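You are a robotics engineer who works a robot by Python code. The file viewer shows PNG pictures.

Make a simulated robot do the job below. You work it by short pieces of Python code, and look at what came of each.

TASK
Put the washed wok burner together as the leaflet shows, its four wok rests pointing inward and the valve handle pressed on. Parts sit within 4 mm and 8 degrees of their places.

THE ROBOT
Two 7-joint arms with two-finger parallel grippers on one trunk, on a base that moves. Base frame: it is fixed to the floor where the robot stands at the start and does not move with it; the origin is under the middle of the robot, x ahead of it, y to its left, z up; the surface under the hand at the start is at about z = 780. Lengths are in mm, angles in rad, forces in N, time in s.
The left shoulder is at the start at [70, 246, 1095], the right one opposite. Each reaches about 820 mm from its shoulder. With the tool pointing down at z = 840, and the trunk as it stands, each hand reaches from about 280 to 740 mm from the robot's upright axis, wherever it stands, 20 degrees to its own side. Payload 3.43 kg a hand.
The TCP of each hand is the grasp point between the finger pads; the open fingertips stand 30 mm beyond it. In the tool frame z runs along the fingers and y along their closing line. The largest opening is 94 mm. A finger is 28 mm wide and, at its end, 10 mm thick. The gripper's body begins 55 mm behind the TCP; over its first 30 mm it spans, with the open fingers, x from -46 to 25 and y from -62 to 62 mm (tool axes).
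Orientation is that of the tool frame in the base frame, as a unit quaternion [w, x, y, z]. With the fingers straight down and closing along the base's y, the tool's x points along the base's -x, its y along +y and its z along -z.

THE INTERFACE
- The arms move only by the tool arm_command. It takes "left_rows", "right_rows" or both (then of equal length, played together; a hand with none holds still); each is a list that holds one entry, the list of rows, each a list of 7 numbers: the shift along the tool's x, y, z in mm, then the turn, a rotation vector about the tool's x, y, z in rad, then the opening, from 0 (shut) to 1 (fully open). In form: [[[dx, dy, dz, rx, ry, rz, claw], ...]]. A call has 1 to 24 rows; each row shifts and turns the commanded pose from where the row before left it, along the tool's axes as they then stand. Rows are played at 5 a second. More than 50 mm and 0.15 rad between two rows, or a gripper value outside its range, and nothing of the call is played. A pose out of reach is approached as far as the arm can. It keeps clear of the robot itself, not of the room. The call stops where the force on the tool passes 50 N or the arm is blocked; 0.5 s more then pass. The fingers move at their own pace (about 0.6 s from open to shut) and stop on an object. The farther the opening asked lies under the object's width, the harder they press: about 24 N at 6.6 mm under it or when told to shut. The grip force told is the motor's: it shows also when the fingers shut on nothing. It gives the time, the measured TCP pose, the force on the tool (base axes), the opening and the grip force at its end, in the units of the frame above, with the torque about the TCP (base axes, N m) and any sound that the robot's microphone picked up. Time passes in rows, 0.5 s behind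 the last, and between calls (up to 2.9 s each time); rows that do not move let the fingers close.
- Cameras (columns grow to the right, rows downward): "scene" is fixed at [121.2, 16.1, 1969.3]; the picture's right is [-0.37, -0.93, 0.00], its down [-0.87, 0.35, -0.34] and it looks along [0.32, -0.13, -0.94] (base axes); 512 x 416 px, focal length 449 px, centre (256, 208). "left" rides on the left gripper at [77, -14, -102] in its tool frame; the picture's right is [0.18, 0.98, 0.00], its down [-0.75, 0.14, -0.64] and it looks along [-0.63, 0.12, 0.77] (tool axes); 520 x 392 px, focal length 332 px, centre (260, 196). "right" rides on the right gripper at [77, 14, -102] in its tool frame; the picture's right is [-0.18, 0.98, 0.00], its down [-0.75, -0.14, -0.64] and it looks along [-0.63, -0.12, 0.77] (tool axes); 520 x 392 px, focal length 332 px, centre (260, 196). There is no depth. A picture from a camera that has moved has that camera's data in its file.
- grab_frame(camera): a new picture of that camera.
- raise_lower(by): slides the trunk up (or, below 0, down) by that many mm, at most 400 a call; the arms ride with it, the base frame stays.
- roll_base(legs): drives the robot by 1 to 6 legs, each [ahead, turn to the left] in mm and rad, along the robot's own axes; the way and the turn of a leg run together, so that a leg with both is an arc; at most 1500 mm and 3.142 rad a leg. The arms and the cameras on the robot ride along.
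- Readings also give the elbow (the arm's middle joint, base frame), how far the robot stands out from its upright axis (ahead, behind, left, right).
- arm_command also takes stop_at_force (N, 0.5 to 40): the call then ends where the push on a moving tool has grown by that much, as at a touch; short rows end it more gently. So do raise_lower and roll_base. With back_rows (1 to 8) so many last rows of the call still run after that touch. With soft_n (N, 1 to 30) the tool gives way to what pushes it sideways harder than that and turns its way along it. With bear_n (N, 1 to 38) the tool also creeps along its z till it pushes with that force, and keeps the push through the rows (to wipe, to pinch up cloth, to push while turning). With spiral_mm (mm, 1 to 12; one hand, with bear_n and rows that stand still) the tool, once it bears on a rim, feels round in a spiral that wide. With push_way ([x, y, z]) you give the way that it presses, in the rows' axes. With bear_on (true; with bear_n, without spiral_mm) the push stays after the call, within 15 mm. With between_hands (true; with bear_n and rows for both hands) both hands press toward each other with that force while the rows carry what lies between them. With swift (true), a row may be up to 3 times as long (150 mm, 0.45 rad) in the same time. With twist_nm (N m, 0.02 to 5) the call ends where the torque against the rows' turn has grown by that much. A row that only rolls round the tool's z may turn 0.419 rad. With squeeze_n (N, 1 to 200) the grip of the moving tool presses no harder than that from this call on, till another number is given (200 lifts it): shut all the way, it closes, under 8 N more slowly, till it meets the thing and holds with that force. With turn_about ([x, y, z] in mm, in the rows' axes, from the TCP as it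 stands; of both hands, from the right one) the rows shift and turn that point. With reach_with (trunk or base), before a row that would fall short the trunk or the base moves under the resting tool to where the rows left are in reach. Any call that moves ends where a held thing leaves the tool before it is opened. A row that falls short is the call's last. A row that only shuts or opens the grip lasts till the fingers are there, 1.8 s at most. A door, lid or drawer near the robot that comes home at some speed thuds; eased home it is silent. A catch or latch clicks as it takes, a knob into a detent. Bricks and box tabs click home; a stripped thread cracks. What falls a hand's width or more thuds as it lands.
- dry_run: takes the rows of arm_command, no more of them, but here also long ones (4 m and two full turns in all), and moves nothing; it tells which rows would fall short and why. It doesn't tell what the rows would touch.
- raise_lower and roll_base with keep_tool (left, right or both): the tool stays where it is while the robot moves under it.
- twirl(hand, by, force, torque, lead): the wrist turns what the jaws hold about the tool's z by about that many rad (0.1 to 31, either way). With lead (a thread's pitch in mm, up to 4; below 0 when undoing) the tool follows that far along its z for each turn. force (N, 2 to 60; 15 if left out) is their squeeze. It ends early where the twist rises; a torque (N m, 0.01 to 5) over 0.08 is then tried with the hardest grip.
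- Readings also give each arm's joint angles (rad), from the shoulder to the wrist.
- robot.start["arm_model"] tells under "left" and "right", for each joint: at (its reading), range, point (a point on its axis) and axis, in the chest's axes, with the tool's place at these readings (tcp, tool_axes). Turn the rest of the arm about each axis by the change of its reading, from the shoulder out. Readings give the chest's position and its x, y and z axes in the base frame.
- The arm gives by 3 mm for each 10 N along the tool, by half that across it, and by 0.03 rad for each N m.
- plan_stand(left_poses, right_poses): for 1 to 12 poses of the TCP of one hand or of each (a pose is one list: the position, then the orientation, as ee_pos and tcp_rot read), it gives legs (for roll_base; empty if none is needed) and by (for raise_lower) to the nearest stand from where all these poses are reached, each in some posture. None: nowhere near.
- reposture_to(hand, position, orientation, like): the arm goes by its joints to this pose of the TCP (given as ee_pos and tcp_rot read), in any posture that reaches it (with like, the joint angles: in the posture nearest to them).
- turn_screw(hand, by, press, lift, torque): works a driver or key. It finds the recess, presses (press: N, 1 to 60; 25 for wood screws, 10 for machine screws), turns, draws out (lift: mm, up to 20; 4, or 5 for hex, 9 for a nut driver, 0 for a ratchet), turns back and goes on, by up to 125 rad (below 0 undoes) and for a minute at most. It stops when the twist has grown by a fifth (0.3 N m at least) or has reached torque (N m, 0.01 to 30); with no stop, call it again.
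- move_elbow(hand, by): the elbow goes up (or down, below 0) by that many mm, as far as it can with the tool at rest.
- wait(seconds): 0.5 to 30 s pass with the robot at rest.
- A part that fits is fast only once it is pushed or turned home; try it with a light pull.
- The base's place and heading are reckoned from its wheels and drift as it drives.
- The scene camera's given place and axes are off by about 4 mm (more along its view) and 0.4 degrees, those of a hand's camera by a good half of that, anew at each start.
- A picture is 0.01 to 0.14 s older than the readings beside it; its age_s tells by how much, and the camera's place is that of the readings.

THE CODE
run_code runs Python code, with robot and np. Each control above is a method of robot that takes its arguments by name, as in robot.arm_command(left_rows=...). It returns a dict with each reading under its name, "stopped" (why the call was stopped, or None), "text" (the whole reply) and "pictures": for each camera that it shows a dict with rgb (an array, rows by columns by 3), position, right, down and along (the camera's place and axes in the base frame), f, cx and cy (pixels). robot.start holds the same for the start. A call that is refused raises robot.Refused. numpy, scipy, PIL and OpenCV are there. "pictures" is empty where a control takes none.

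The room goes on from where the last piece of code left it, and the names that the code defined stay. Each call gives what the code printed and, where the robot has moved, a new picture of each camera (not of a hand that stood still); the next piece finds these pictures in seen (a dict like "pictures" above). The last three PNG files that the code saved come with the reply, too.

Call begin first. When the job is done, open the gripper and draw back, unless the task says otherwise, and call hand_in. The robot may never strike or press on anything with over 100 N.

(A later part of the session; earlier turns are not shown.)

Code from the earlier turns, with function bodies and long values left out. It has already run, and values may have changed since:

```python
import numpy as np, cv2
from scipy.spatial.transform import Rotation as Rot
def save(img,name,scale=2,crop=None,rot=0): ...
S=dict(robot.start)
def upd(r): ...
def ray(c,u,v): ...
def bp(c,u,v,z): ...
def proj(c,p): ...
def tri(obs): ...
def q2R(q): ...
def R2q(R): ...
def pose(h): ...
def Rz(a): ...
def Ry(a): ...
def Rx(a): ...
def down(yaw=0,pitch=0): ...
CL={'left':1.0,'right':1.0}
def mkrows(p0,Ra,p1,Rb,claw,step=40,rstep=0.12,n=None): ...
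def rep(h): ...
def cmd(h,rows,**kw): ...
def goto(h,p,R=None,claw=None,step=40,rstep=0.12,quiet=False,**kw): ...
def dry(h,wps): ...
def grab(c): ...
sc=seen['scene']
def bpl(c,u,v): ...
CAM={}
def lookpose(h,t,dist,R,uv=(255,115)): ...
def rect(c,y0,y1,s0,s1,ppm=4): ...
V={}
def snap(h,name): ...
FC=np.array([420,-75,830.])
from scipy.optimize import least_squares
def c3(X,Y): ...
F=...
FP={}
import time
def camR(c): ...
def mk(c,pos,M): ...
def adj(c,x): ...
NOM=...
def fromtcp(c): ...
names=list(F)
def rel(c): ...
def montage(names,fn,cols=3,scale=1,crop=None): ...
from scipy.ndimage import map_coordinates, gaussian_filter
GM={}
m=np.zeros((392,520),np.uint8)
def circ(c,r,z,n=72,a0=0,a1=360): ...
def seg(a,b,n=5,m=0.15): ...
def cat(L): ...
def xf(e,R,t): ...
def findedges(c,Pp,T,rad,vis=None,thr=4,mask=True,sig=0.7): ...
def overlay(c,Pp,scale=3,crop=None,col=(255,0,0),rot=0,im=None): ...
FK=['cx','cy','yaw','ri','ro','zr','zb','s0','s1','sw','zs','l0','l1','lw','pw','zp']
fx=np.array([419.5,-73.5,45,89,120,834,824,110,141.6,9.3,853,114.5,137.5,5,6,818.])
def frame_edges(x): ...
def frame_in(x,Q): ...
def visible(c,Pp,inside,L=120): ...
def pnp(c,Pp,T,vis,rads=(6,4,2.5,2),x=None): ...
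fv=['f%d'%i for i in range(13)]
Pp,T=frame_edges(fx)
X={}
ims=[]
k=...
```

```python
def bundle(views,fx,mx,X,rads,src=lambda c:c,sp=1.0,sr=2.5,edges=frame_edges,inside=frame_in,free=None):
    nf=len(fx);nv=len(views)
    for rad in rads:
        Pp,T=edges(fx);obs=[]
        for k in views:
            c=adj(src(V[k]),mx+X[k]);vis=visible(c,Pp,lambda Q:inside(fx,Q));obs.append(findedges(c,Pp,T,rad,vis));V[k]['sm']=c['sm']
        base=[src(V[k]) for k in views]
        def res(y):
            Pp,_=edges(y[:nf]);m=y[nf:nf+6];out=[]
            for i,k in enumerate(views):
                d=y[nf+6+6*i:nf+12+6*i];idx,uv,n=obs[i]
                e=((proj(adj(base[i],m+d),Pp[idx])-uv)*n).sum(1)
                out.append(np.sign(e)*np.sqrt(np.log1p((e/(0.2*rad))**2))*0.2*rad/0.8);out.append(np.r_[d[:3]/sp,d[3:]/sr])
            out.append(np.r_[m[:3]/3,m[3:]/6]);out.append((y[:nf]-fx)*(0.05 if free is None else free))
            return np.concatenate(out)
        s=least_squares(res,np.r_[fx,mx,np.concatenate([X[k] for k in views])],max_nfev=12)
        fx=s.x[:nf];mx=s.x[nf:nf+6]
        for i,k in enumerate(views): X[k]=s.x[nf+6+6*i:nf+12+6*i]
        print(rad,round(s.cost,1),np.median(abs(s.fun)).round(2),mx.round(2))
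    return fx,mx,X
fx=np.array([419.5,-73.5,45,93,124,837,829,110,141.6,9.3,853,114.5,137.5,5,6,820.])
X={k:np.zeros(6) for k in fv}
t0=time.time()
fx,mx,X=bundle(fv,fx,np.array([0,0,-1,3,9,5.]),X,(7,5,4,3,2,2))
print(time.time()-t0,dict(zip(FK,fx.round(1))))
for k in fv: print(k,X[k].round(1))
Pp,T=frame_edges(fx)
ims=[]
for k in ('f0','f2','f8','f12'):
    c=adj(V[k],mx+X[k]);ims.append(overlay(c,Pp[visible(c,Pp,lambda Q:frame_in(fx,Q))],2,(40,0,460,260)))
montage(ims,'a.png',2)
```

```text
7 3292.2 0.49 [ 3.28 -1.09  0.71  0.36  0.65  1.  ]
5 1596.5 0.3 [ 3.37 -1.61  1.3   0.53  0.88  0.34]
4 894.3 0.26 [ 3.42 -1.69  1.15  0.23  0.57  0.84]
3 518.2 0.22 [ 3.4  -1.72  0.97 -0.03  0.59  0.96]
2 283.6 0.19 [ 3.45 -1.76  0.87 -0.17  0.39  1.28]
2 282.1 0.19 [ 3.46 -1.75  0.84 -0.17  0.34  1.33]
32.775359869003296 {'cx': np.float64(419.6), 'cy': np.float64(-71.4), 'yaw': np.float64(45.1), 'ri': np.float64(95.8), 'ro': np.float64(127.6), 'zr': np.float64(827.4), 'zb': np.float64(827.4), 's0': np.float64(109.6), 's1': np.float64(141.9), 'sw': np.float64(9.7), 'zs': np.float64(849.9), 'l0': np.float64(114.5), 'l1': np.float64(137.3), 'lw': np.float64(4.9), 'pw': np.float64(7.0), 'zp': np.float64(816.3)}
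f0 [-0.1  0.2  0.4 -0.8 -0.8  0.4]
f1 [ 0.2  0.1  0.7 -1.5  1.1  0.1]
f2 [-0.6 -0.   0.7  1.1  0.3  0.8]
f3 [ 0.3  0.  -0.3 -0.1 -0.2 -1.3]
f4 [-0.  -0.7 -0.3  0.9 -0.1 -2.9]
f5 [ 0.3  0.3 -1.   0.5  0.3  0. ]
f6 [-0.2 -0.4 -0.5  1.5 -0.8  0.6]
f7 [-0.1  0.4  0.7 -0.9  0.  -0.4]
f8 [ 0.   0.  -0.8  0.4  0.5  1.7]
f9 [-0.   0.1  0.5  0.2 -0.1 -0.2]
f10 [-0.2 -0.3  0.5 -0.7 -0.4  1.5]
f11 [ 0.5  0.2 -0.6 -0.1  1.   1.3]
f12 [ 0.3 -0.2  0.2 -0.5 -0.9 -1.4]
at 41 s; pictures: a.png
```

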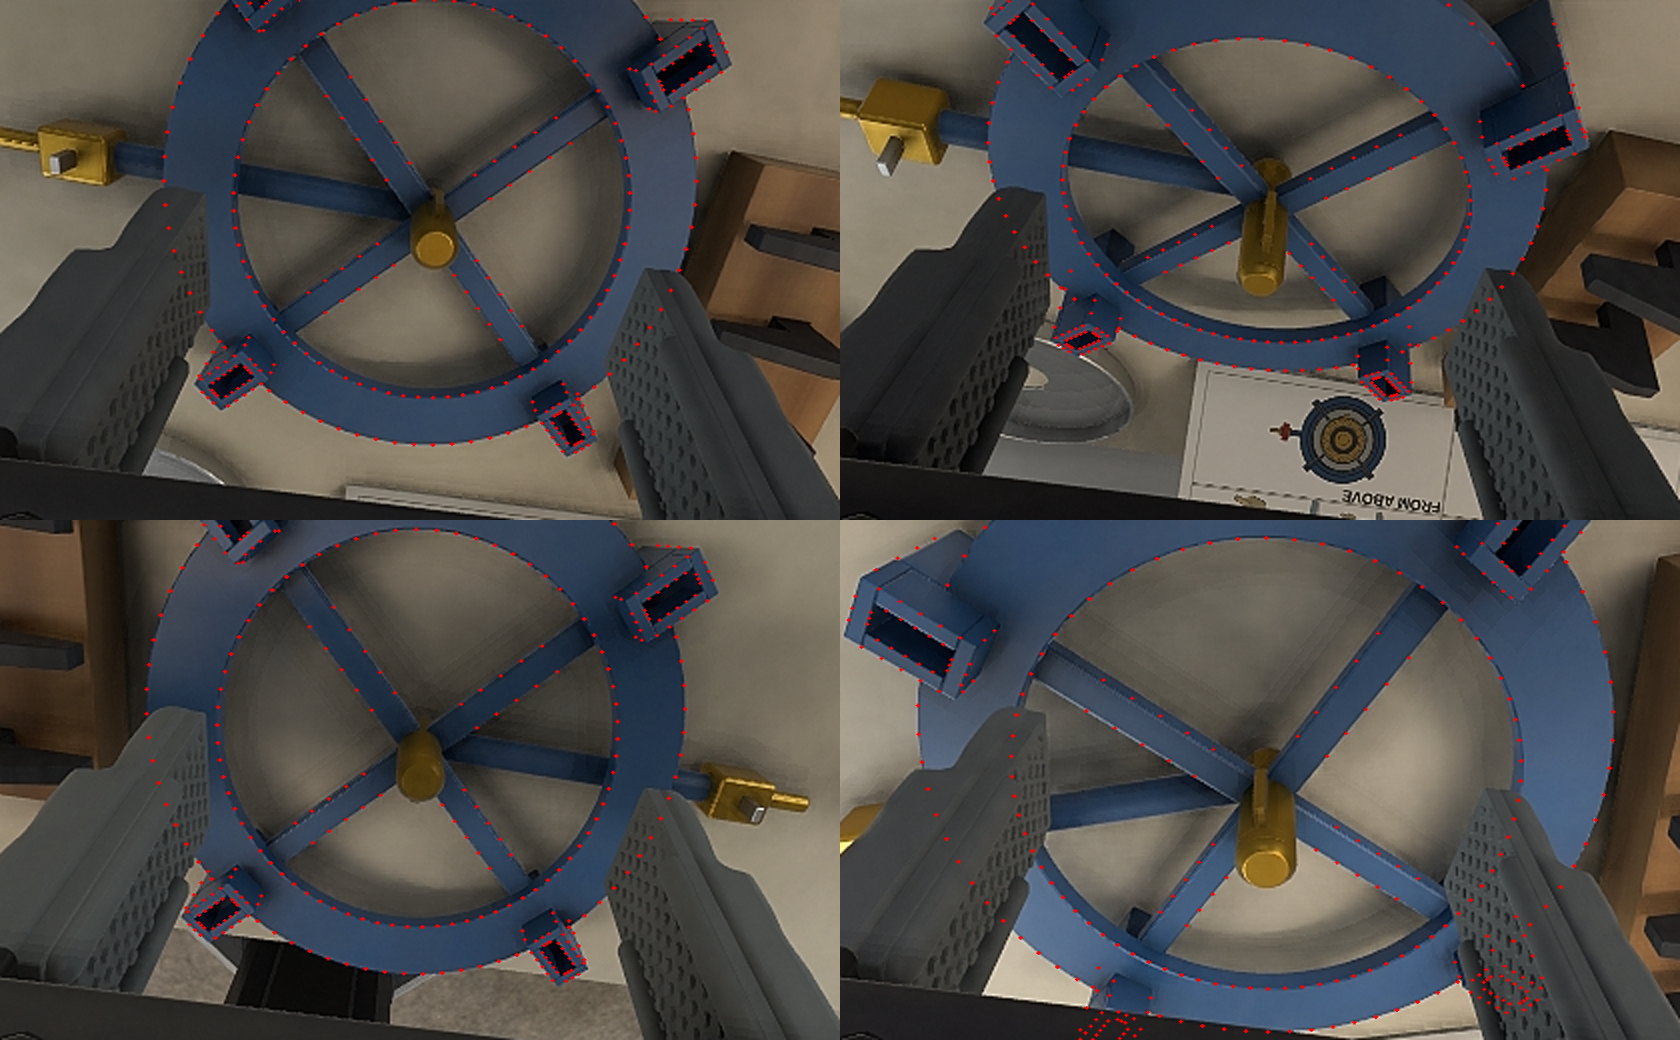

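```python
fx[6]=fx[5]-10;fx[14]=6
fx,mx,X=bundle(fv,fx,mx,X,(3,2,1.5),sp=0.7,sr=1.5)
print({k:float(v) for k,v in zip(FK,fx.round(1))})
D=[];RL=[]
for k in fv:
    c=V[k];ct=adj(c,mx+X[k]);cf=fromtcp(c)
    D.append(np.r_[camR(cf).T@(ct['position']-cf['position']),Rot.from_matrix(camR(cf).T@camR(ct)).as_rotvec()*1000])
    RL.append(np.r_[c['tR'].T@(c['position']-c['tp']),Rot.from_matrix(camR(cf).T@camR(c)).as_rotvec()*1000])
D=np.array(D);RL=np.array(RL);print('true vs tcp',D.mean(0).round(2),D.std(0).round(2));print('true vs cam std',np.array([X[k] for k in fv]).std(0).round(2));print('cam vs tcp',RL.mean(0).round(2),RL.std(0).round(2))
a=[snap('left','t%d'%i) for i in range(3)]
for c in a: print(c['position'],c['along'],c['tp'])
r=upd(robot.wait(seconds=0.5));print(r['text'])
```

```text
3 431.6 0.22 [ 3.41 -1.6   0.9   0.23  0.46  1.86]
2 241.8 0.19 [ 3.39 -1.65  0.9   0.17  0.52  1.96]
1.5 173.0 0.17 [ 3.32 -1.63  0.9   0.22  0.71  1.96]
{'cx': 419.6, 'cy': -71.4, 'yaw': 45.1, 'ri': 95.8, 'ro': 127.6, 'zr': 827.4, 'zb': 817.1, 's0': 109.6, 's1': 141.9, 'sw': 9.7, 'zs': 849.9, 'l0': 114.4, 'l1': 137.2, 'lw': 4.9, 'pw': 6.9, 'zp': 816.7}
true vs tcp [ 3.35 -1.95  1.56  0.23  2.22  0.52] [0.57 0.81 0.86 1.14 0.84 1.43]
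true vs cam std [0.26 0.31 0.55 0.64 0.39 0.78]
cam vs tcp [ 7.682e+01 -1.395e+01 -1.013e+02  1.000e-02  1.510e+00 -1.440e+00] [1.13 0.63 0.76 1.2  0.91 1.78]
[ 285.5  -48.3 1050.3] [ 0.6328 -0.103  -0.7674] [362.6 -62.2 948.2]
[ 285.5  -48.3 1050.3] [ 0.6328 -0.103  -0.7674] [362.6 -62.2 948.2]
[ 285.5  -48.3 1050.3] [ 0.6328 -0.103  -0.7674] [362.6 -62.2 948.2]
time_s: 41.2
left_ee_pos: [362.5, -62.1, 948.5]
left_tcp_rot: [0.0, 0.173, 0.985, 0.0]
left_contact_force: [0.5, 0.2, -0.4]
left_mean force: [-0.08, 0.36, -0.02]
left_torque: [0.01, -0.02, -0.05]
left_gripper_width: 94.1
left_gripper_force: 0.0
left_joint angles: [2.239, 0.086, 1.152, 1.841, -0.578, -1.333, 1.491]
left_elbow: [308.9, 243.6, 1266.2]
right_ee_pos: [421.8, -410.4, 1117.3]
right_tcp_rot: [0.0, 0.0, 1.0, 0.0]
right_contact_force: [0.4, -0.3, 0.3]
right_mean force: [0.25, -0.19, 0.14]
right_torque: [0.0, 0.01, -0.01]
right_gripper_width: 94.2
right_gripper_force: 0.0
right_joint angles: [2.96, -0.108, -0.559, 1.768, 0.639, -1.52, -0.154]
right_elbow: [146.8, -231.8, 1374.0]
trunk travel left (down, up): [-675.0, 165.0]
robot x, y, heading: [-1.0, -0.2, -0.001]
stands out: [469.0, 272.0, 314.0, 473.0]
chest position: [-0.2, 0.1, 1095.7]
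chest axes: [[1.0, 0.0, -0.0002], [0.0, 1.0, 0.0001], [0.0002, -0.0001, 1.0]]
at 41 s; pictures: scene
```

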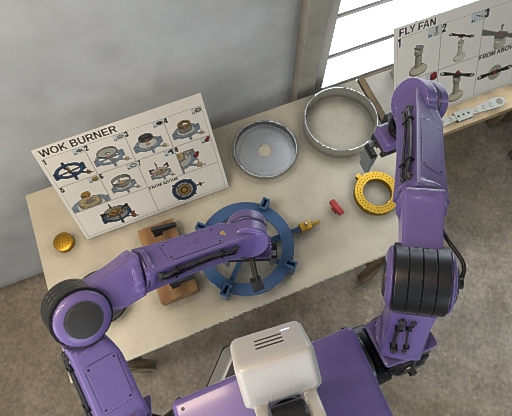

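```python
MX={'left':mx.copy()};MT={'left':D.mean(0)}
def mount(h):
    n=dict(NOM[h]);n.update(f=332.4,cx=260.,cy=196.,h=h);return adj(n,MT[h])
def cal(c,w=0.3):
    if isinstance(c,str): c=V[c]
    h=c['h'];a=adj(c,MX[h]);b=adj(fromtcp(c),MT[h])
    Ma=camR(a);rv=Rot.from_matrix(Ma.T@camR(b)).as_rotvec()
    d=mk(c,a['position']*(1-w)+b['position']*w,Ma@Rot.from_rotvec(rv*w).as_matrix())
    m=mount(h);d['tR']=camR(d)@camR(m).T;d['tp']=d['position']-d['tR']@m['position']
    return d
CAM['left']=mount('left');print(CAM['left'])
def view(h,name,t,d,yaw,pt,uv=(255,115),check=True):
    R=down(yaw,pt);p=lookpose(h,t,d,R,uv)
    if check:
        p0,Ra=pose(h);r=robot.dry_run(**{h+'_rows':[mkrows(p0,Ra,p,R,CL[h],100,0.4)]})
        if 'every row' not in r['text']: print(name,p.round(),r['text']);return None
    goto(h,p,R);snap(h,name);V[name]=V[name];return cal(name)
print(bp(seen['scene'] if False else sc,101,296,810))
goto('left',[400,50,1020],down(-10,0))
HC=np.array([437,325,800.])
for i,(yaw,pt,d) in enumerate([(0,-15,250),(-70,0,250),(-170,-5,250)]):
    c=view('left','h%d'%i,HC,d,yaw,pt)
    if c: save(c['rgb'],'abc'[i]+'.png',4,(120,0,400,240))
```

```text
{'position': array([ 78.09288771, -10.7974513 , -99.5546631 ]), 'right': array([ 0.18316147,  0.98308044, -0.00217236]), 'down': array([-0.75374899,  0.13901455, -0.64229076]), 'along': array([-0.63112149,  0.11928033,  0.766458  ]), 'f': 332.4, 'cx': 260.0, 'cy': 196.0, 'h': 'left'}
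[439.99785695 317.04659206 810.        ]
left p [ 399.4   51.1 1020.5] yaw -10.2 z [ 0.  0. -1.] F [-0.2, 0.3, -0.5] T [0.02, 0.01, 0.04] w 94.1 gf 0.0 stop None
left p [435.6 318.2 928.7] yaw 0.1 z [-0.258 -0.006 -0.966] F [-1.5, 1.7, 0.3] T [0.0, -0.01, -0.01] w 94.1 gf 0.1 stop None
left p [422.4 352.4 923.9] yaw -70.0 z [-0.003  0.007 -1.   ] F [-0.5, -0.4, -0.4] T [0.0, 0.01, -0.03] w 94.1 gf 0.0 stop None
left p [455.  334.4 927. ] yaw -169.9 z [ 0.087  0.012 -0.996] F [-0.2, -0.4, 0.2] T [0.03, 0.03, -0.02] w 94.1 gf 0.0 stop None
at 51 s; pictures: scene, left, a.png, b.png, c.png
```

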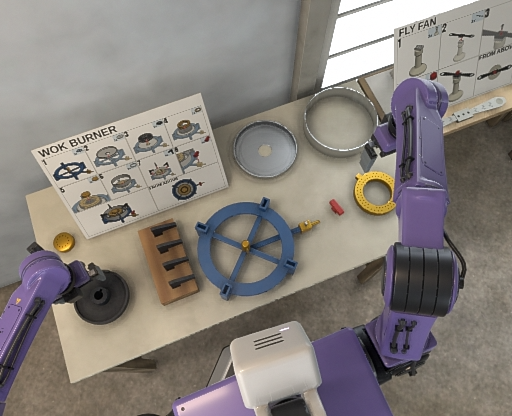

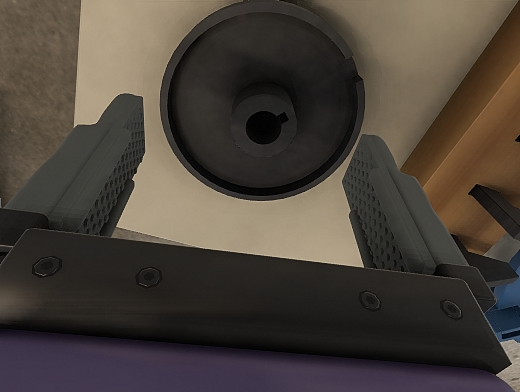

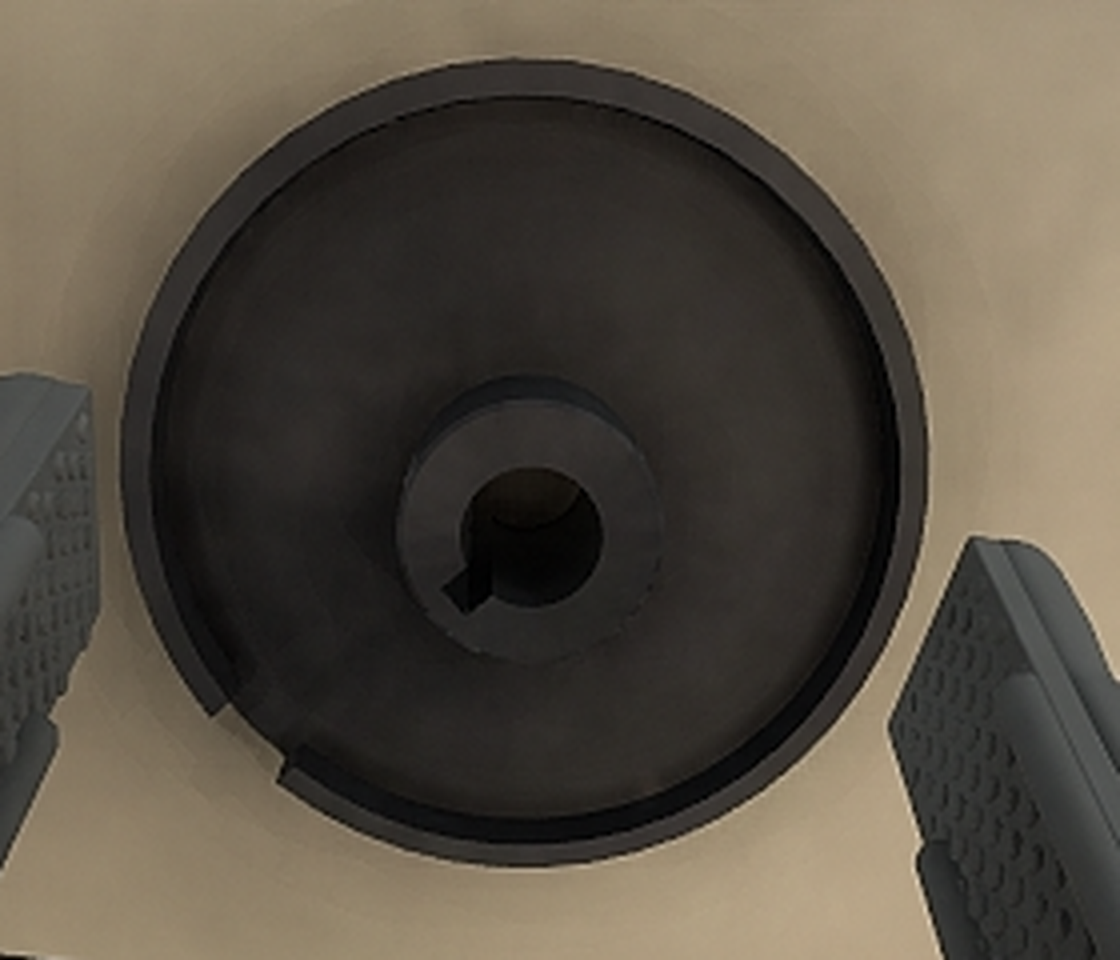

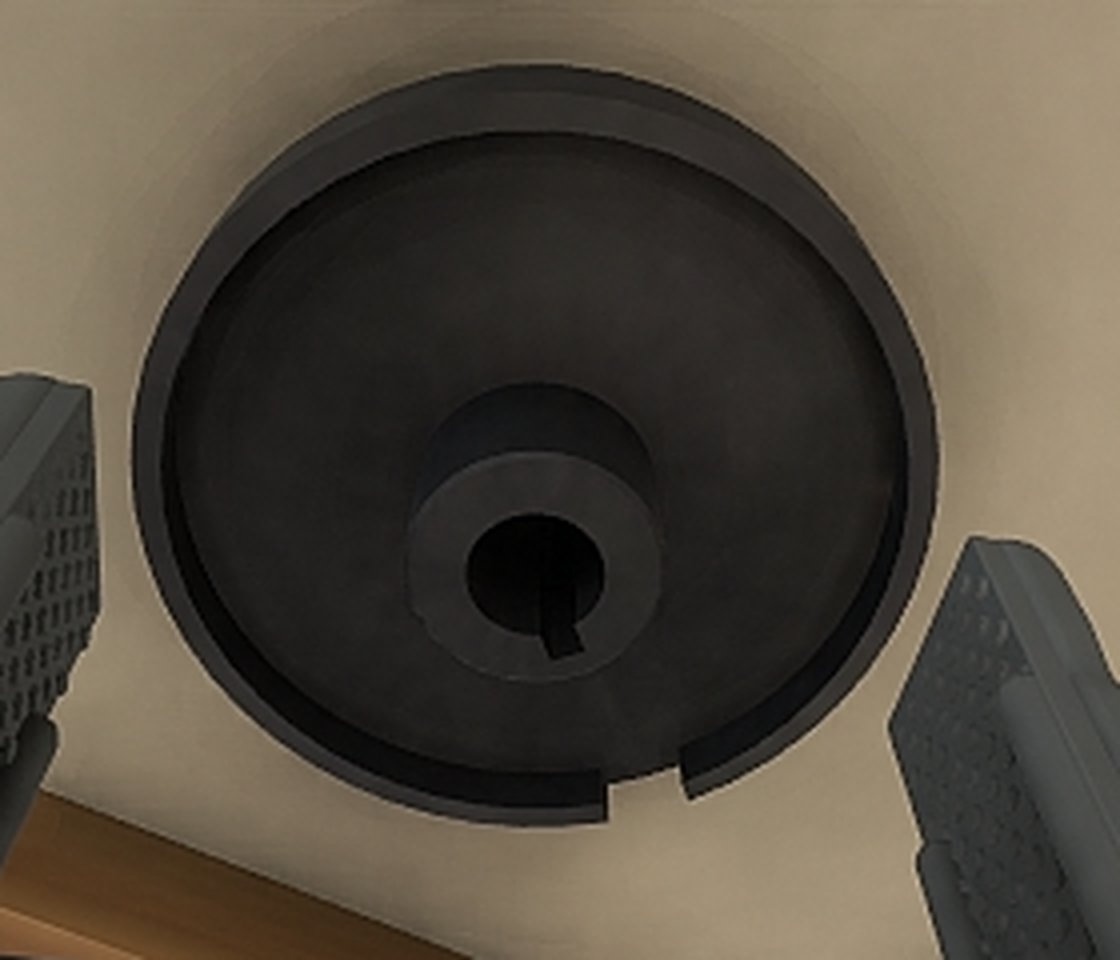

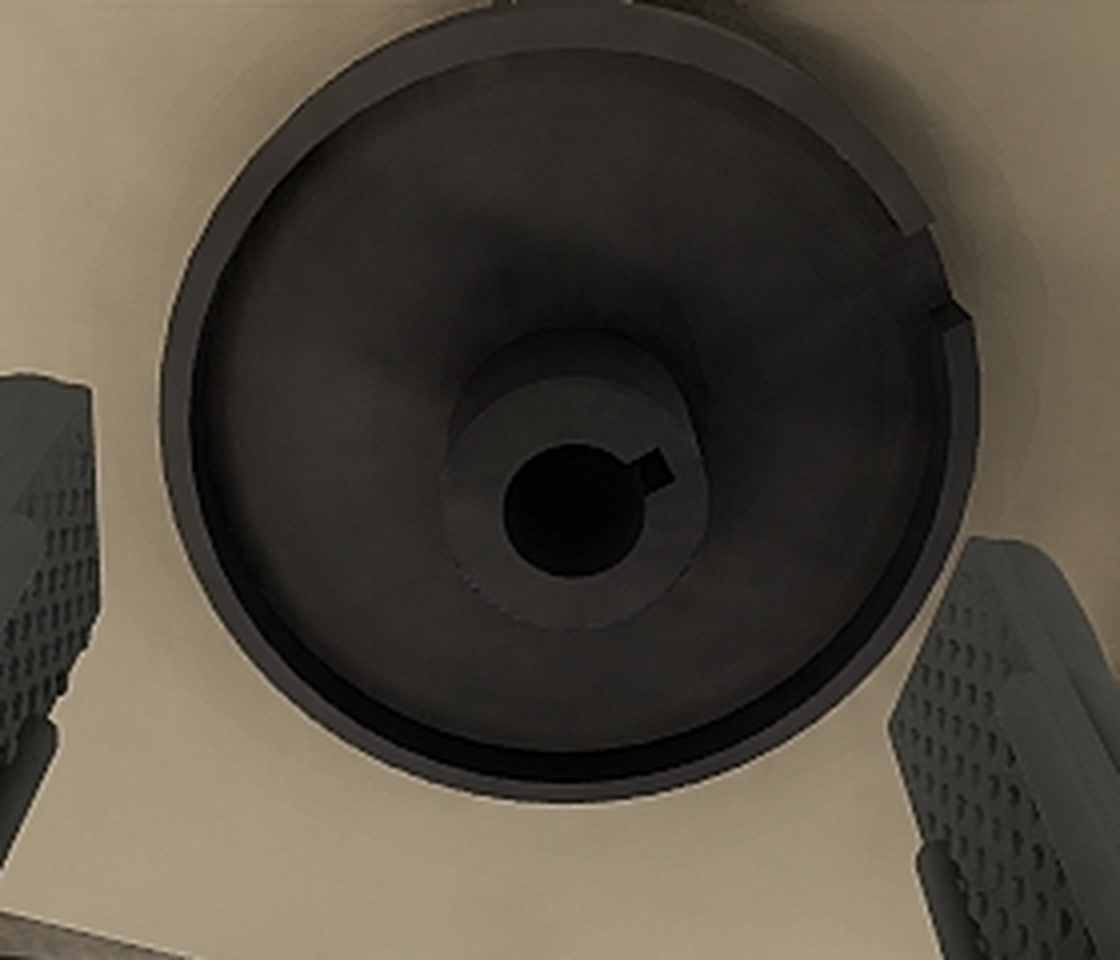

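```python
def c4(X,Y): return (120+X/4,Y/4)
def fitm(cams,fn,x,rads=(5,3,2,1.5),visf=None,prior=0.02,thr=3,verbose=True):
    x=np.array(x,float);x0=x.copy()
    for rad in rads:
        Pp,T=fn(x);obs=[findedges(c,Pp,T,rad,None if visf is None else visf(x,c,Pp),thr) for c in cams]
        def res(y):
            Q,_=fn(y);return np.concatenate([((proj(c,Q[i])-uv)*n).sum(1) for c,(i,uv,n) in zip(cams,obs)]+[(y-x0)*prior])
        s=least_squares(res,x,loss='cauchy',f_scale=max(0.4,rad*0.2));x=s.x
    if verbose: print('fit',x.round(2),'n',len(s.fun),'med',np.median(abs(s.fun)).round(2))
    return x
hc=[cal('h%d'%i) for i in range(3)]
for n,o in dict(bore=[(531,537),(536,575),(574,511)],k1=[(441,592),(552,660),(676,478)],k2=[(467,613),(585,651),(660,447)],n1=[(210,715),(607,822),(972,321)],n2=[(278,782),(690,800),(933,220)],n1i=[(228,697),(606,806),(945,333)],n2i=[(297,765),(686,784),(906,238)]).items():
    p,e=tri([(c,*c4(*xy)) for c,xy in zip(hc,o)]);FP[n]=p;print(n,p.round(1),np.array(e).ravel())
b=FP['bore']
def head_e(x):
    return cat([circ(x[:2],x[2],x[3]),circ(x[:2],x[4],x[3]),circ(x[:2],x[5],x[6],36),circ(x[:2],x[7],x[6],36)])
hx=fitm(hc,head_e,[b[0],b[1],np.linalg.norm((FP['n1']-b)[:2]),FP['n1'][2],np.linalg.norm((FP['n1i']-b)[:2]),21,b[2],11])
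for a_,b_ in (('k1','k2'),('n1','n2'),('n1i','n2i')):
    m_=(FP[a_]+FP[b_])/2;print(np.degrees(np.arctan2(m_[1]-hx[1],m_[0]-hx[0])),np.linalg.norm(FP[a_]-FP[b_]),np.linalg.norm(m_[:2]-hx[:2]))
montage([overlay(c,head_e(hx)[0],2,(120,0,400,240)) for c in hc],'a.png')
```

```text
bore [440.7 321.5 830.7] [ 0.   0.6 -0.6 -0.2  0.  -0.1]
k1 [451.9 308.3 831.3] [ 0.1  0.1 -0.2  0.1 -0.  -0.2]
k2 [455.5 312.8 831. ] [-0.4  0.9 -0.7 -0.4 -0.4 -0. ]
n1 [487.5 269.7 815.3] [-0.1  0.7 -0.5 -0.3 -0.1  0. ]
n2 [499.1 283.4 815.4] [ 0.1  0.6 -0.6 -0.3  0.1 -0.1]
n1i [484.4 272.8 814.8] [ 0.1  1.6 -1.5 -0.6 -0.1 -0.3]
n2i [495.3 286.5 815.6] [-0.   1.2 -1.2 -0.3 -0.3 -0.5]
fit [440.56 321.5   70.06 815.28  65.01  21.96 830.96  11.62] n 618 med 0.21
-39.90025000946548 5.827699391245898 17.10113326415552
-40.4369849473878 17.908069664205183 69.29085914826106
-40.32660624966749 17.579156672230614 64.68360834300708
at 51 s; pictures: a.png
```

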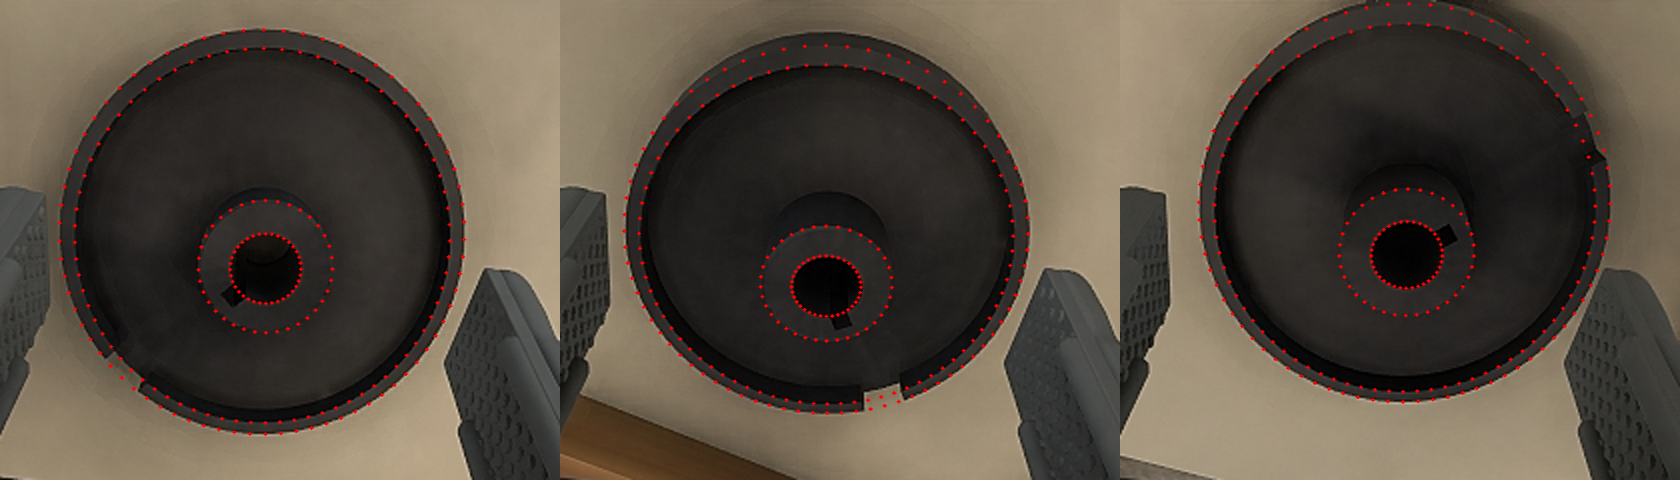

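```python
RC=np.array([468,112,840.])
goto('left',[455,330,980])
for i,(yaw,pt,d) in enumerate([(-180,0,280),(-90,-10,280),(0,15,280)]):
    c=view('left','r%d'%i,RC,d,yaw,pt)
    if c: save(c['rgb'],'abc'[i]+'.png',4,(120,0,400,240))
```

```text
left p [454.9 329.1 981.2] yaw -169.8 z [ 0.089  0.014 -0.996] F [0.0, 0.0, -0.6] T [0.0, 0.04, -0.02] w 94.1 gf 0.0 stop None
left p [514.1 119.3 993.4] yaw 179.9 z [ 0.002 -0.002 -1.   ] F [0.1, 0.2, -0.1] T [-0.01, -0.04, 0.02] w 94.1 gf 0.1 stop None
left p [457.3 130.7 994. ] yaw -89.9 z [-0.003  0.175 -0.985] F [0.1, 0.1, 0.7] T [-0.02, -0.02, -0.01] w 94.1 gf 0.0 stop None
left p [385.1 103.7 975.2] yaw -0.2 z [ 0.258 -0.004 -0.966] F [-0.6, 0.0, -1.0] T [-0.01, 0.0, 0.02] w 94.1 gf 0.0 stop None
at 60 s; pictures: scene, left, a.png, b.png, c.png
```

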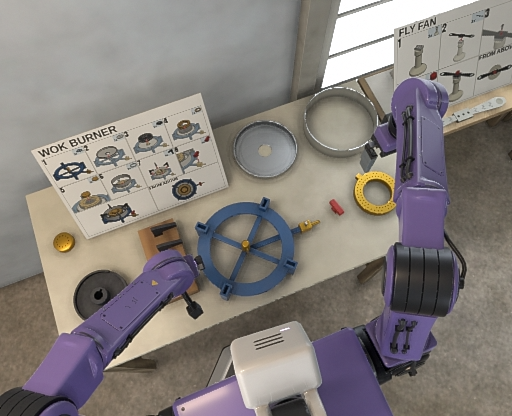

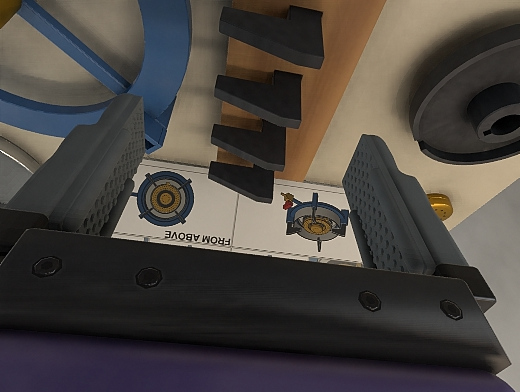

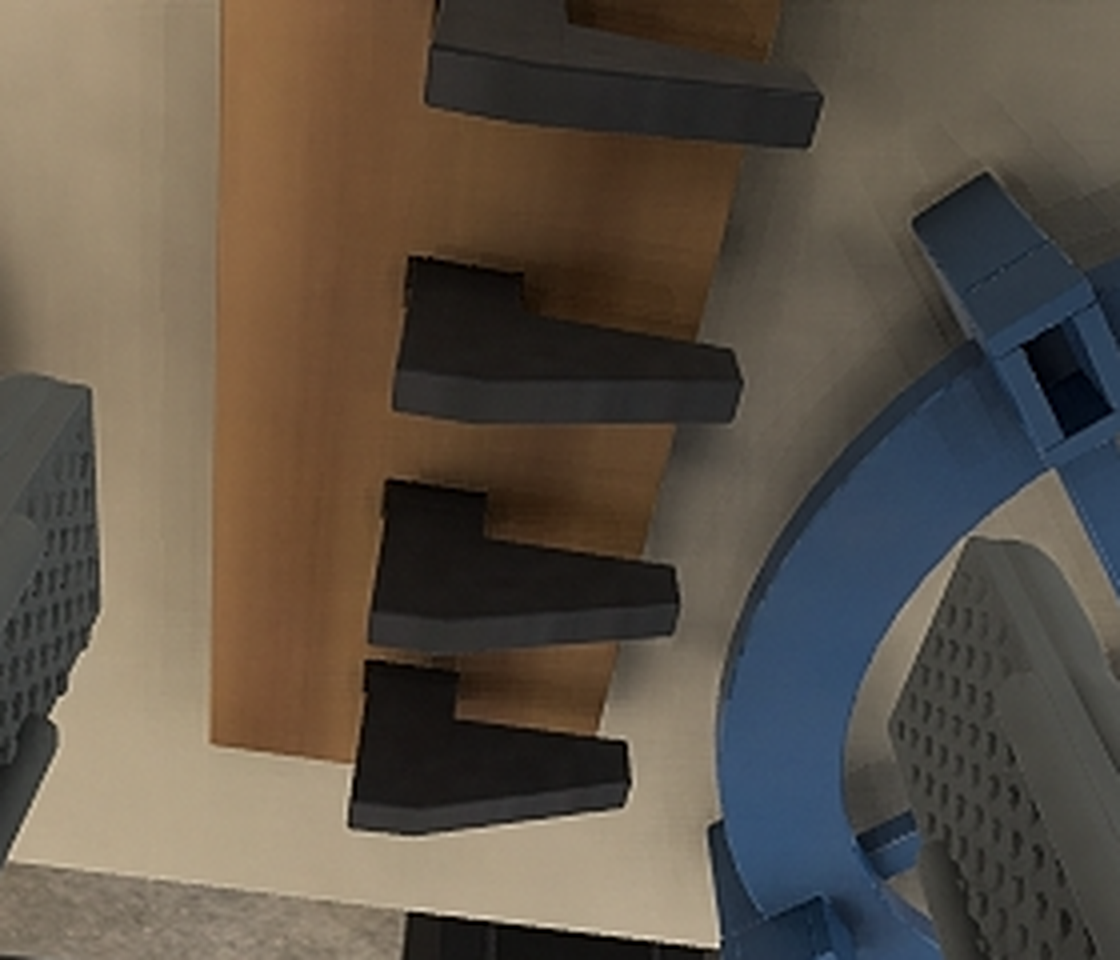

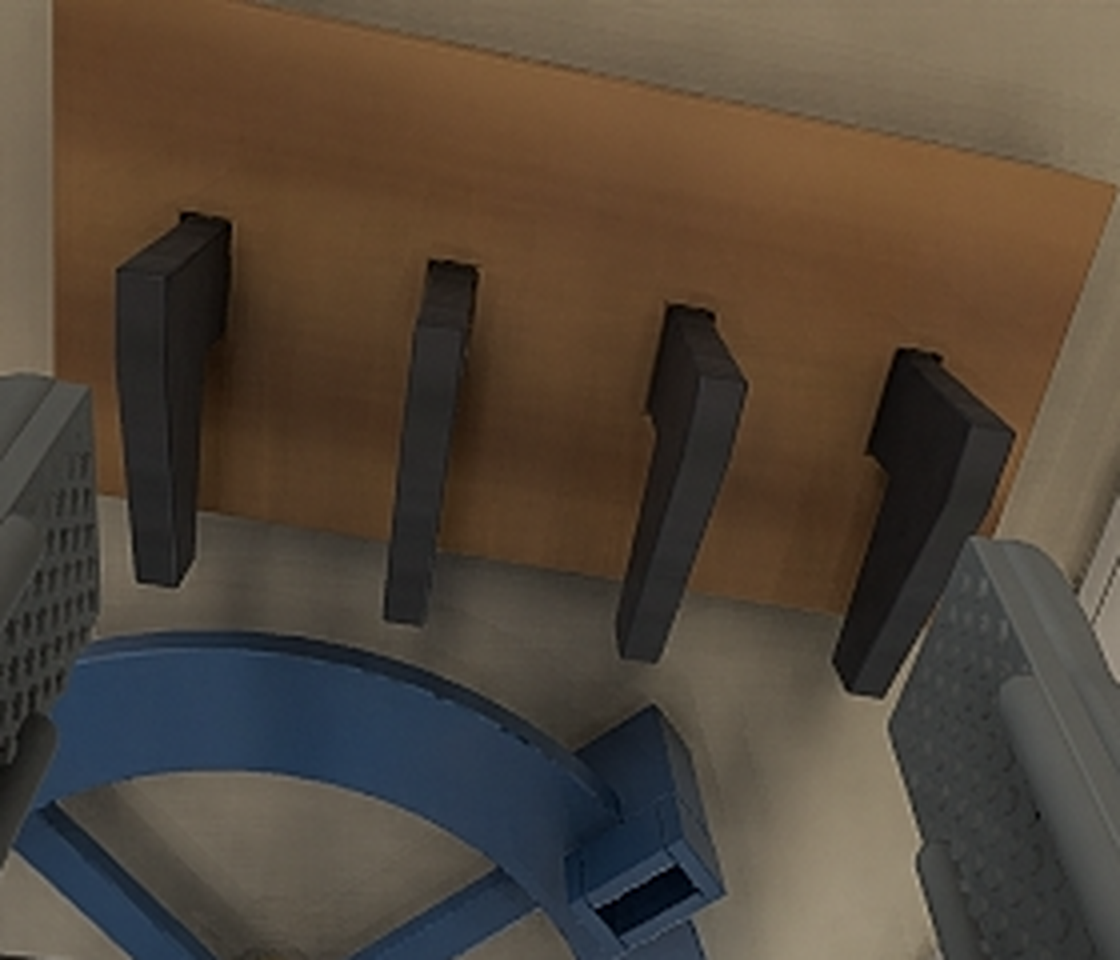

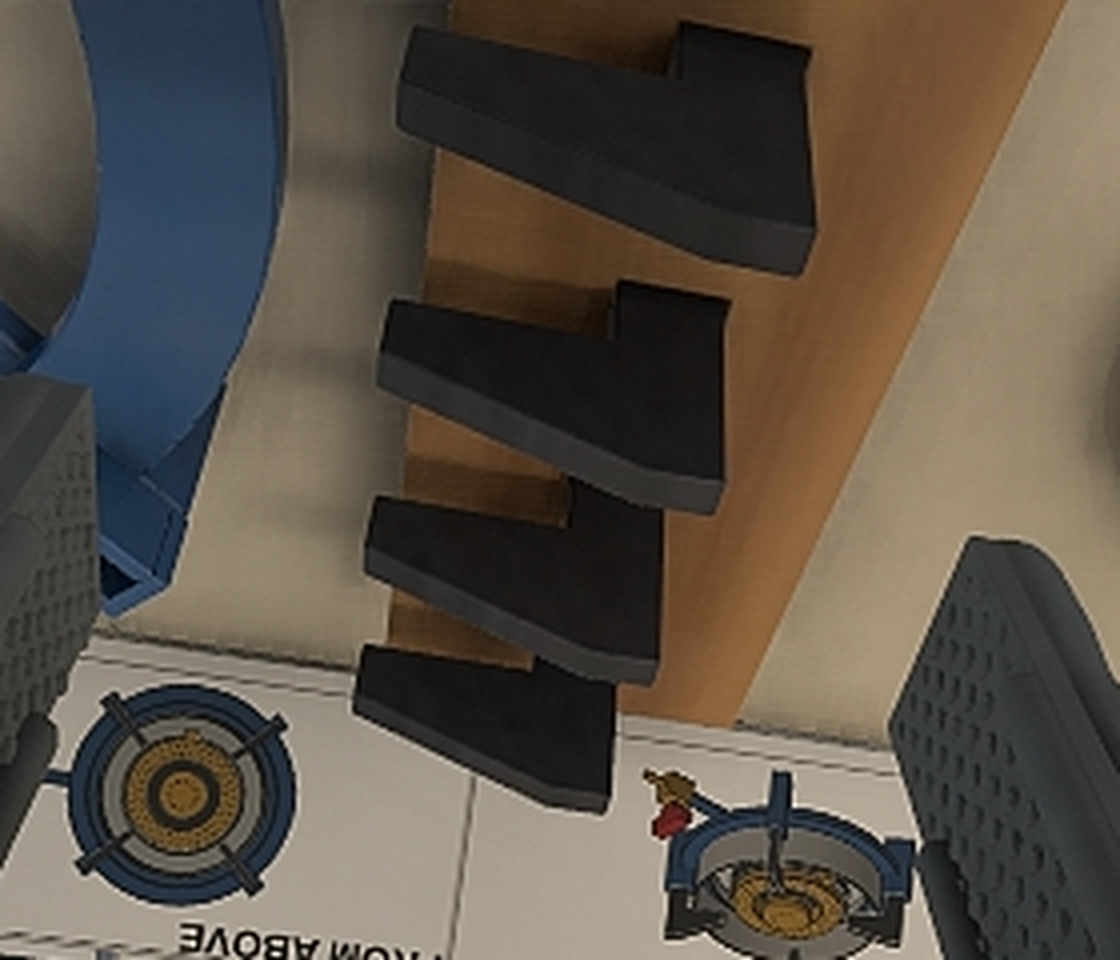

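```python
rc=[cal('r%d'%i) for i in range(3)]
O={'r1 back top -x':[(348,826),(117,270),(815,232)],'r1 back top +x':[(352,798),(162,274),(800,275)],
'r1 nose top -x':[(625,805),(136,582),(400,83)],'r1 nose top +x':[(630,779),(178,587),(397,124)],
'r1 nose bot -x':[None,None,(414,28)],'r1 nose bot +x':[(627,742),(195,563),None],
'r2 back top -x':[(369,642),(417,323),(724,484)],'r2 nose top -x':[(675,633),(385,621),(381,353)],'r2 nose bot -x':[None,None,(390,299)],
'r3 back top -x':[(393,409),(701,375),(659,663)],'r3 nose top -x':[(735,421),(618,657),(366,545)],
'r4 back top -x':[(425,103),(975,427),(610,797)],'r4 nose top -x':[(810,147),(848,692),(354,697)],
'slot1 back -x':[None,(182,212),(811,48)],'slot2 back +x':[(386,479),(477,265),None],'slot2 back -x':[None,(429,260),(731,300)]}
for n,o in O.items():
    ob=[(c,*c4(*xy)) for c,xy in zip(rc,o) if xy]
    if len(ob)>1:
        p,e=tri(ob);FP[n]=p;print(n,p.round(1),np.array(e).ravel())
def bpx(c,u,v,x):
    o,d=ray(c,u,v);return o+d*(x-o[0])/d[0]
x2=FP['r2 back top -x'][0]
for xy in [(390,299),(381,353),(650,470),(724,484),(618,339),(620,283)]: print(bpx(rc[2],*c4(*xy),x2).round(1))
CC=np.array([626,381,790.])
goto('left',[480,300,980],down(0,0))
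for i,(yaw,pt,d) in enumerate([(0,15,230),(45,-10,230)]):
    c=view('left','c%d'%i,CC,d,yaw,pt,(280,100))
    if c: save(c['rgb'],'abc'[i]+'.png',4,(120,0,400,240))
```

```text
r1 back top -x [389.5 142.1 869.8] [-0.7  0.6  1.5  1.2  0.4 -1.1]
r1 back top +x [397.  142.3 869. ] [-1.2  0.8  2.   1.7  0.3 -1.5]
r1 nose top -x [390.   78.3 850.2] [-1.   0.7  1.7  1.1 -0.2 -1.5]
r1 nose top +x [397.6  78.3 848.8] [-0.7  0.4  1.   0.7 -0.1 -0.9]
r1 nose bot +x [396.8  77.7 832.7] [-0.2 -0.1 -0.1  0.2]
r2 back top -x [439.5 142.2 869.4] [-1.1  0.5  1.1  1.4  0.1 -0.9]
r2 nose top -x [440.1  78.2 849.6] [-1.4  0.4  1.   0.9 -0.7 -0.9]
r3 back top -x [489.5 142.3 869.3] [-1.   0.5  0.9  1.2  0.1 -0.8]
r3 nose top -x [489.6  78.1 849.1] [-1.5  0.4  1.   0.9 -0.6 -0.7]
r4 back top -x [539.9 142.4 869.4] [-0.7  0.1  0.3  0.8  0.1 -0.4]
r4 nose top -x [540.1  78.6 850.2] [-1.4  0.4  0.8  1.1 -0.  -0.7]
slot1 back -x [388.3 144.8 817.3] [ 0.4  0.8  1.  -0.3]
slot2 back +x [447.1 144.7 813. ] [-0.6 -0.4 -0.4  0.8]
slot2 back -x [437.8 144.8 817.7] [ 0.2  0.7  0.6 -0.2]
[439.5  78.5 835.2]
[439.5  78.8 851.2]
[439.5 128.6 870.1]
[439.5 142.1 870.4]
[439.5 122.  834.8]
[439.5 122.  816.8]
left p [481.2 300.9 982.7] yaw 0.2 z [-0.002  0.006 -1.   ] F [0.7, 0.5, -0.7] T [0.01, -0.03, -0.02] w 94.1 gf 0.1 stop None
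left p [586.  361.5 890.6] yaw -0.1 z [ 0.262 -0.002 -0.965] F [0.0, -0.4, 0.6] T [0.01, 0.04, 0.03] w 94.1 gf 0.1 stop None
left p [647.  371.5 900.9] yaw 45.0 z [-0.121 -0.13  -0.984] F [-0.2, -0.9, 0.0] T [-0.05, 0.03, 0.0] w 94.0 gf 0.2 stop None
at 65 s; pictures: scene, left, a.png, b.png
```

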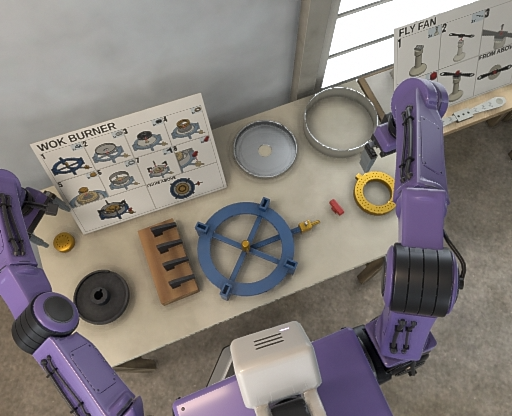

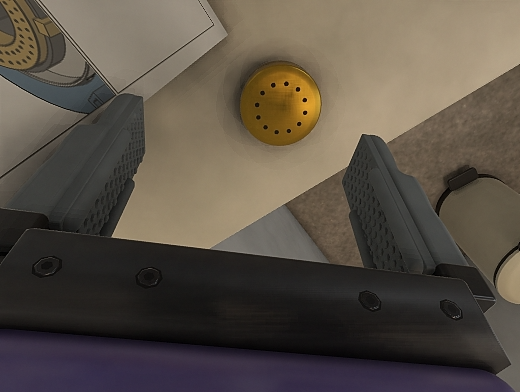

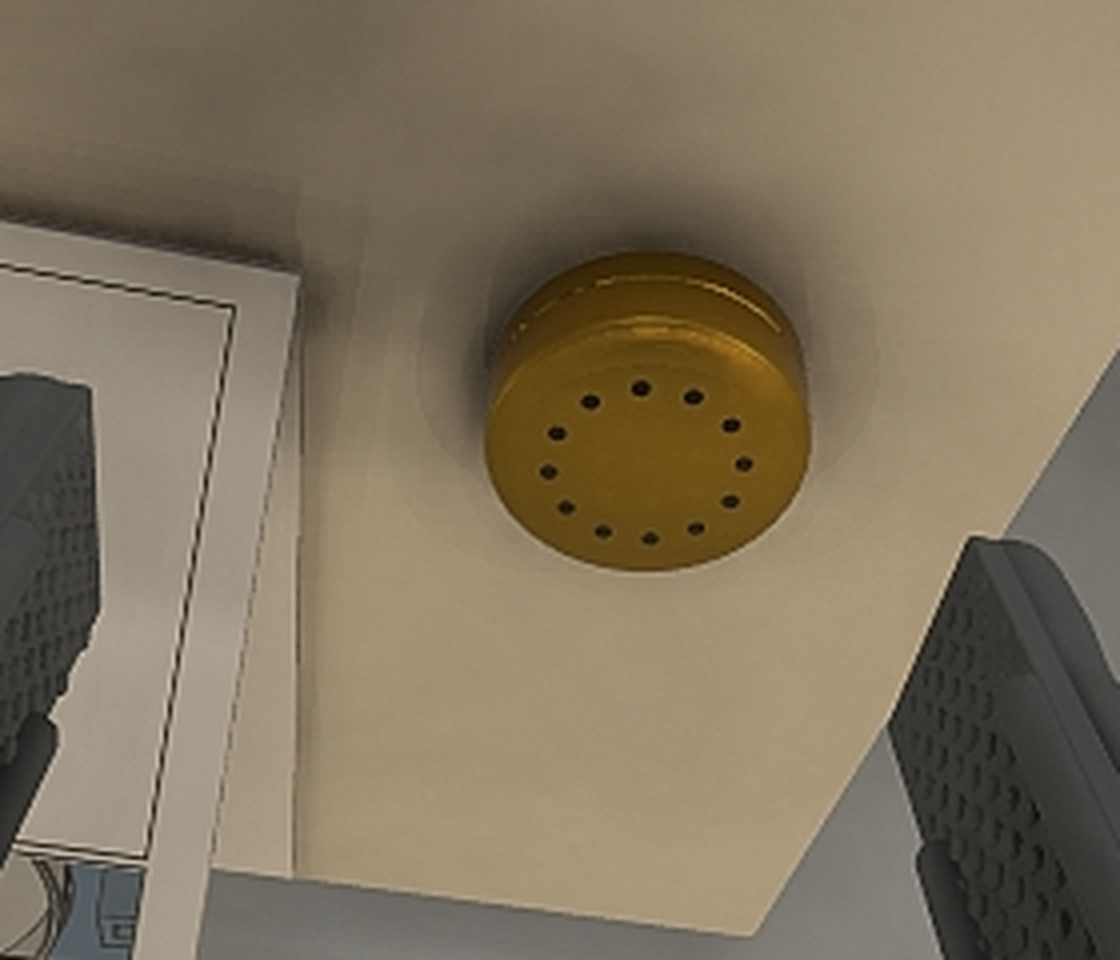

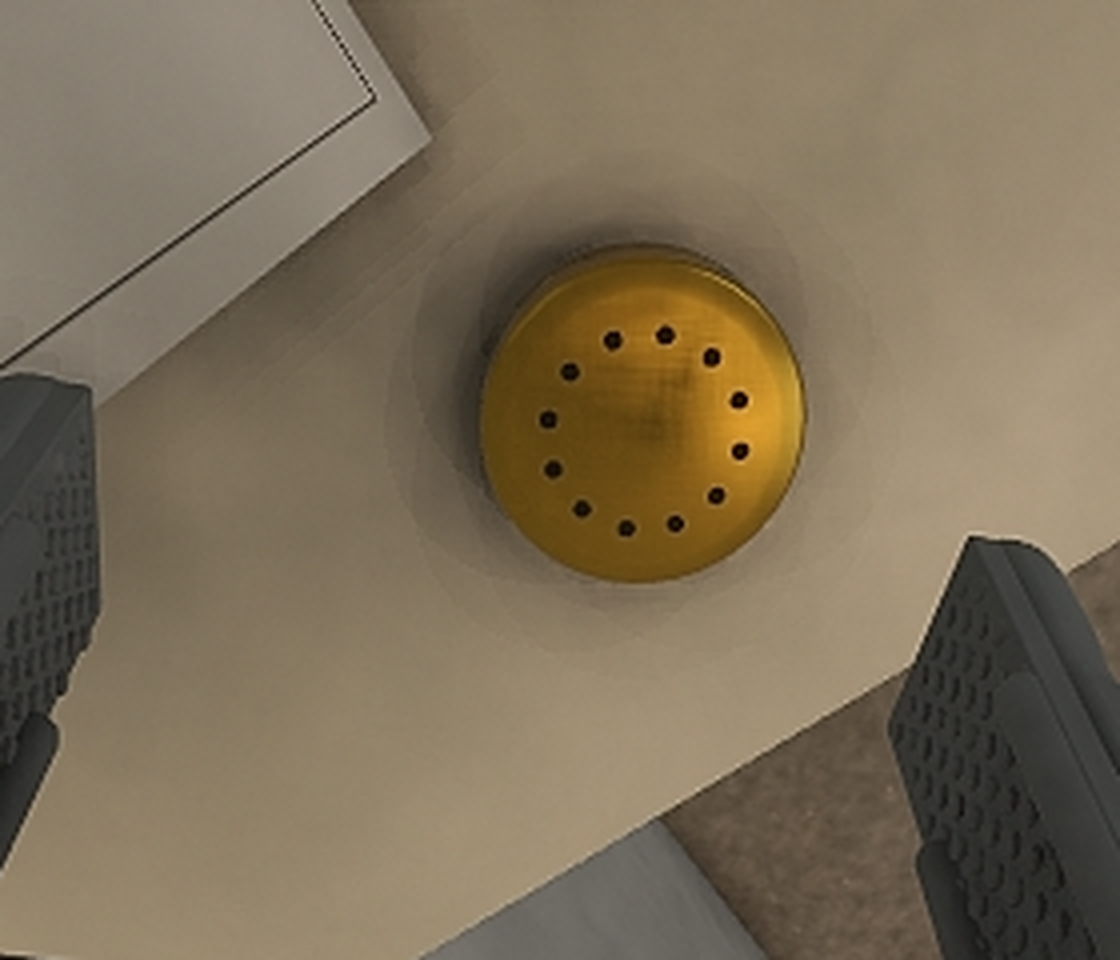

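```python
goto('left',[650,410,930],down(45,-5))
goto('left',[560,430,1000],down(20,0))
s2=snap('scene','s2')
a=np.hstack([sc['rgb'][80:250,20:240],s2['rgb'][80:250,20:240]]);save(a,'a.png',4)
cc=[cal('c0'),cal('c1')]
print('leaflet corner before',bp(cc[0],*c4(301,275),783).round(1),'after',bp(cc[1],*c4(432,138),783).round(1))
p,e=tri([(cc[0],*c4(646,465)),(cc[1],*c4(645,432))]);print(p,e);CAPP=p
```

```text
left p [648.4 411.3 932.4] yaw 44.8 z [-0.061 -0.056 -0.997] F [0.9, 0.8, -0.4] T [0.0, -0.02, 0.0] w 94.1 gf 0.1 stop None
left p [ 563.4  428.9 1000.2] yaw 19.9 z [ 0.001  0.004 -1.   ] F [-1.0, 0.4, 0.0] T [-0.01, -0.02, -0.02] w 94.1 gf 0.0 stop None
leaflet corner before [616.6 324.1 783. ] after [632.7 328.7 783. ]
[629.21762929 382.57515342 798.36314804] [array([-0.3, -0.2]), array([0.2, 0.3])]
at 67 s; pictures: scene, left, a.png
```

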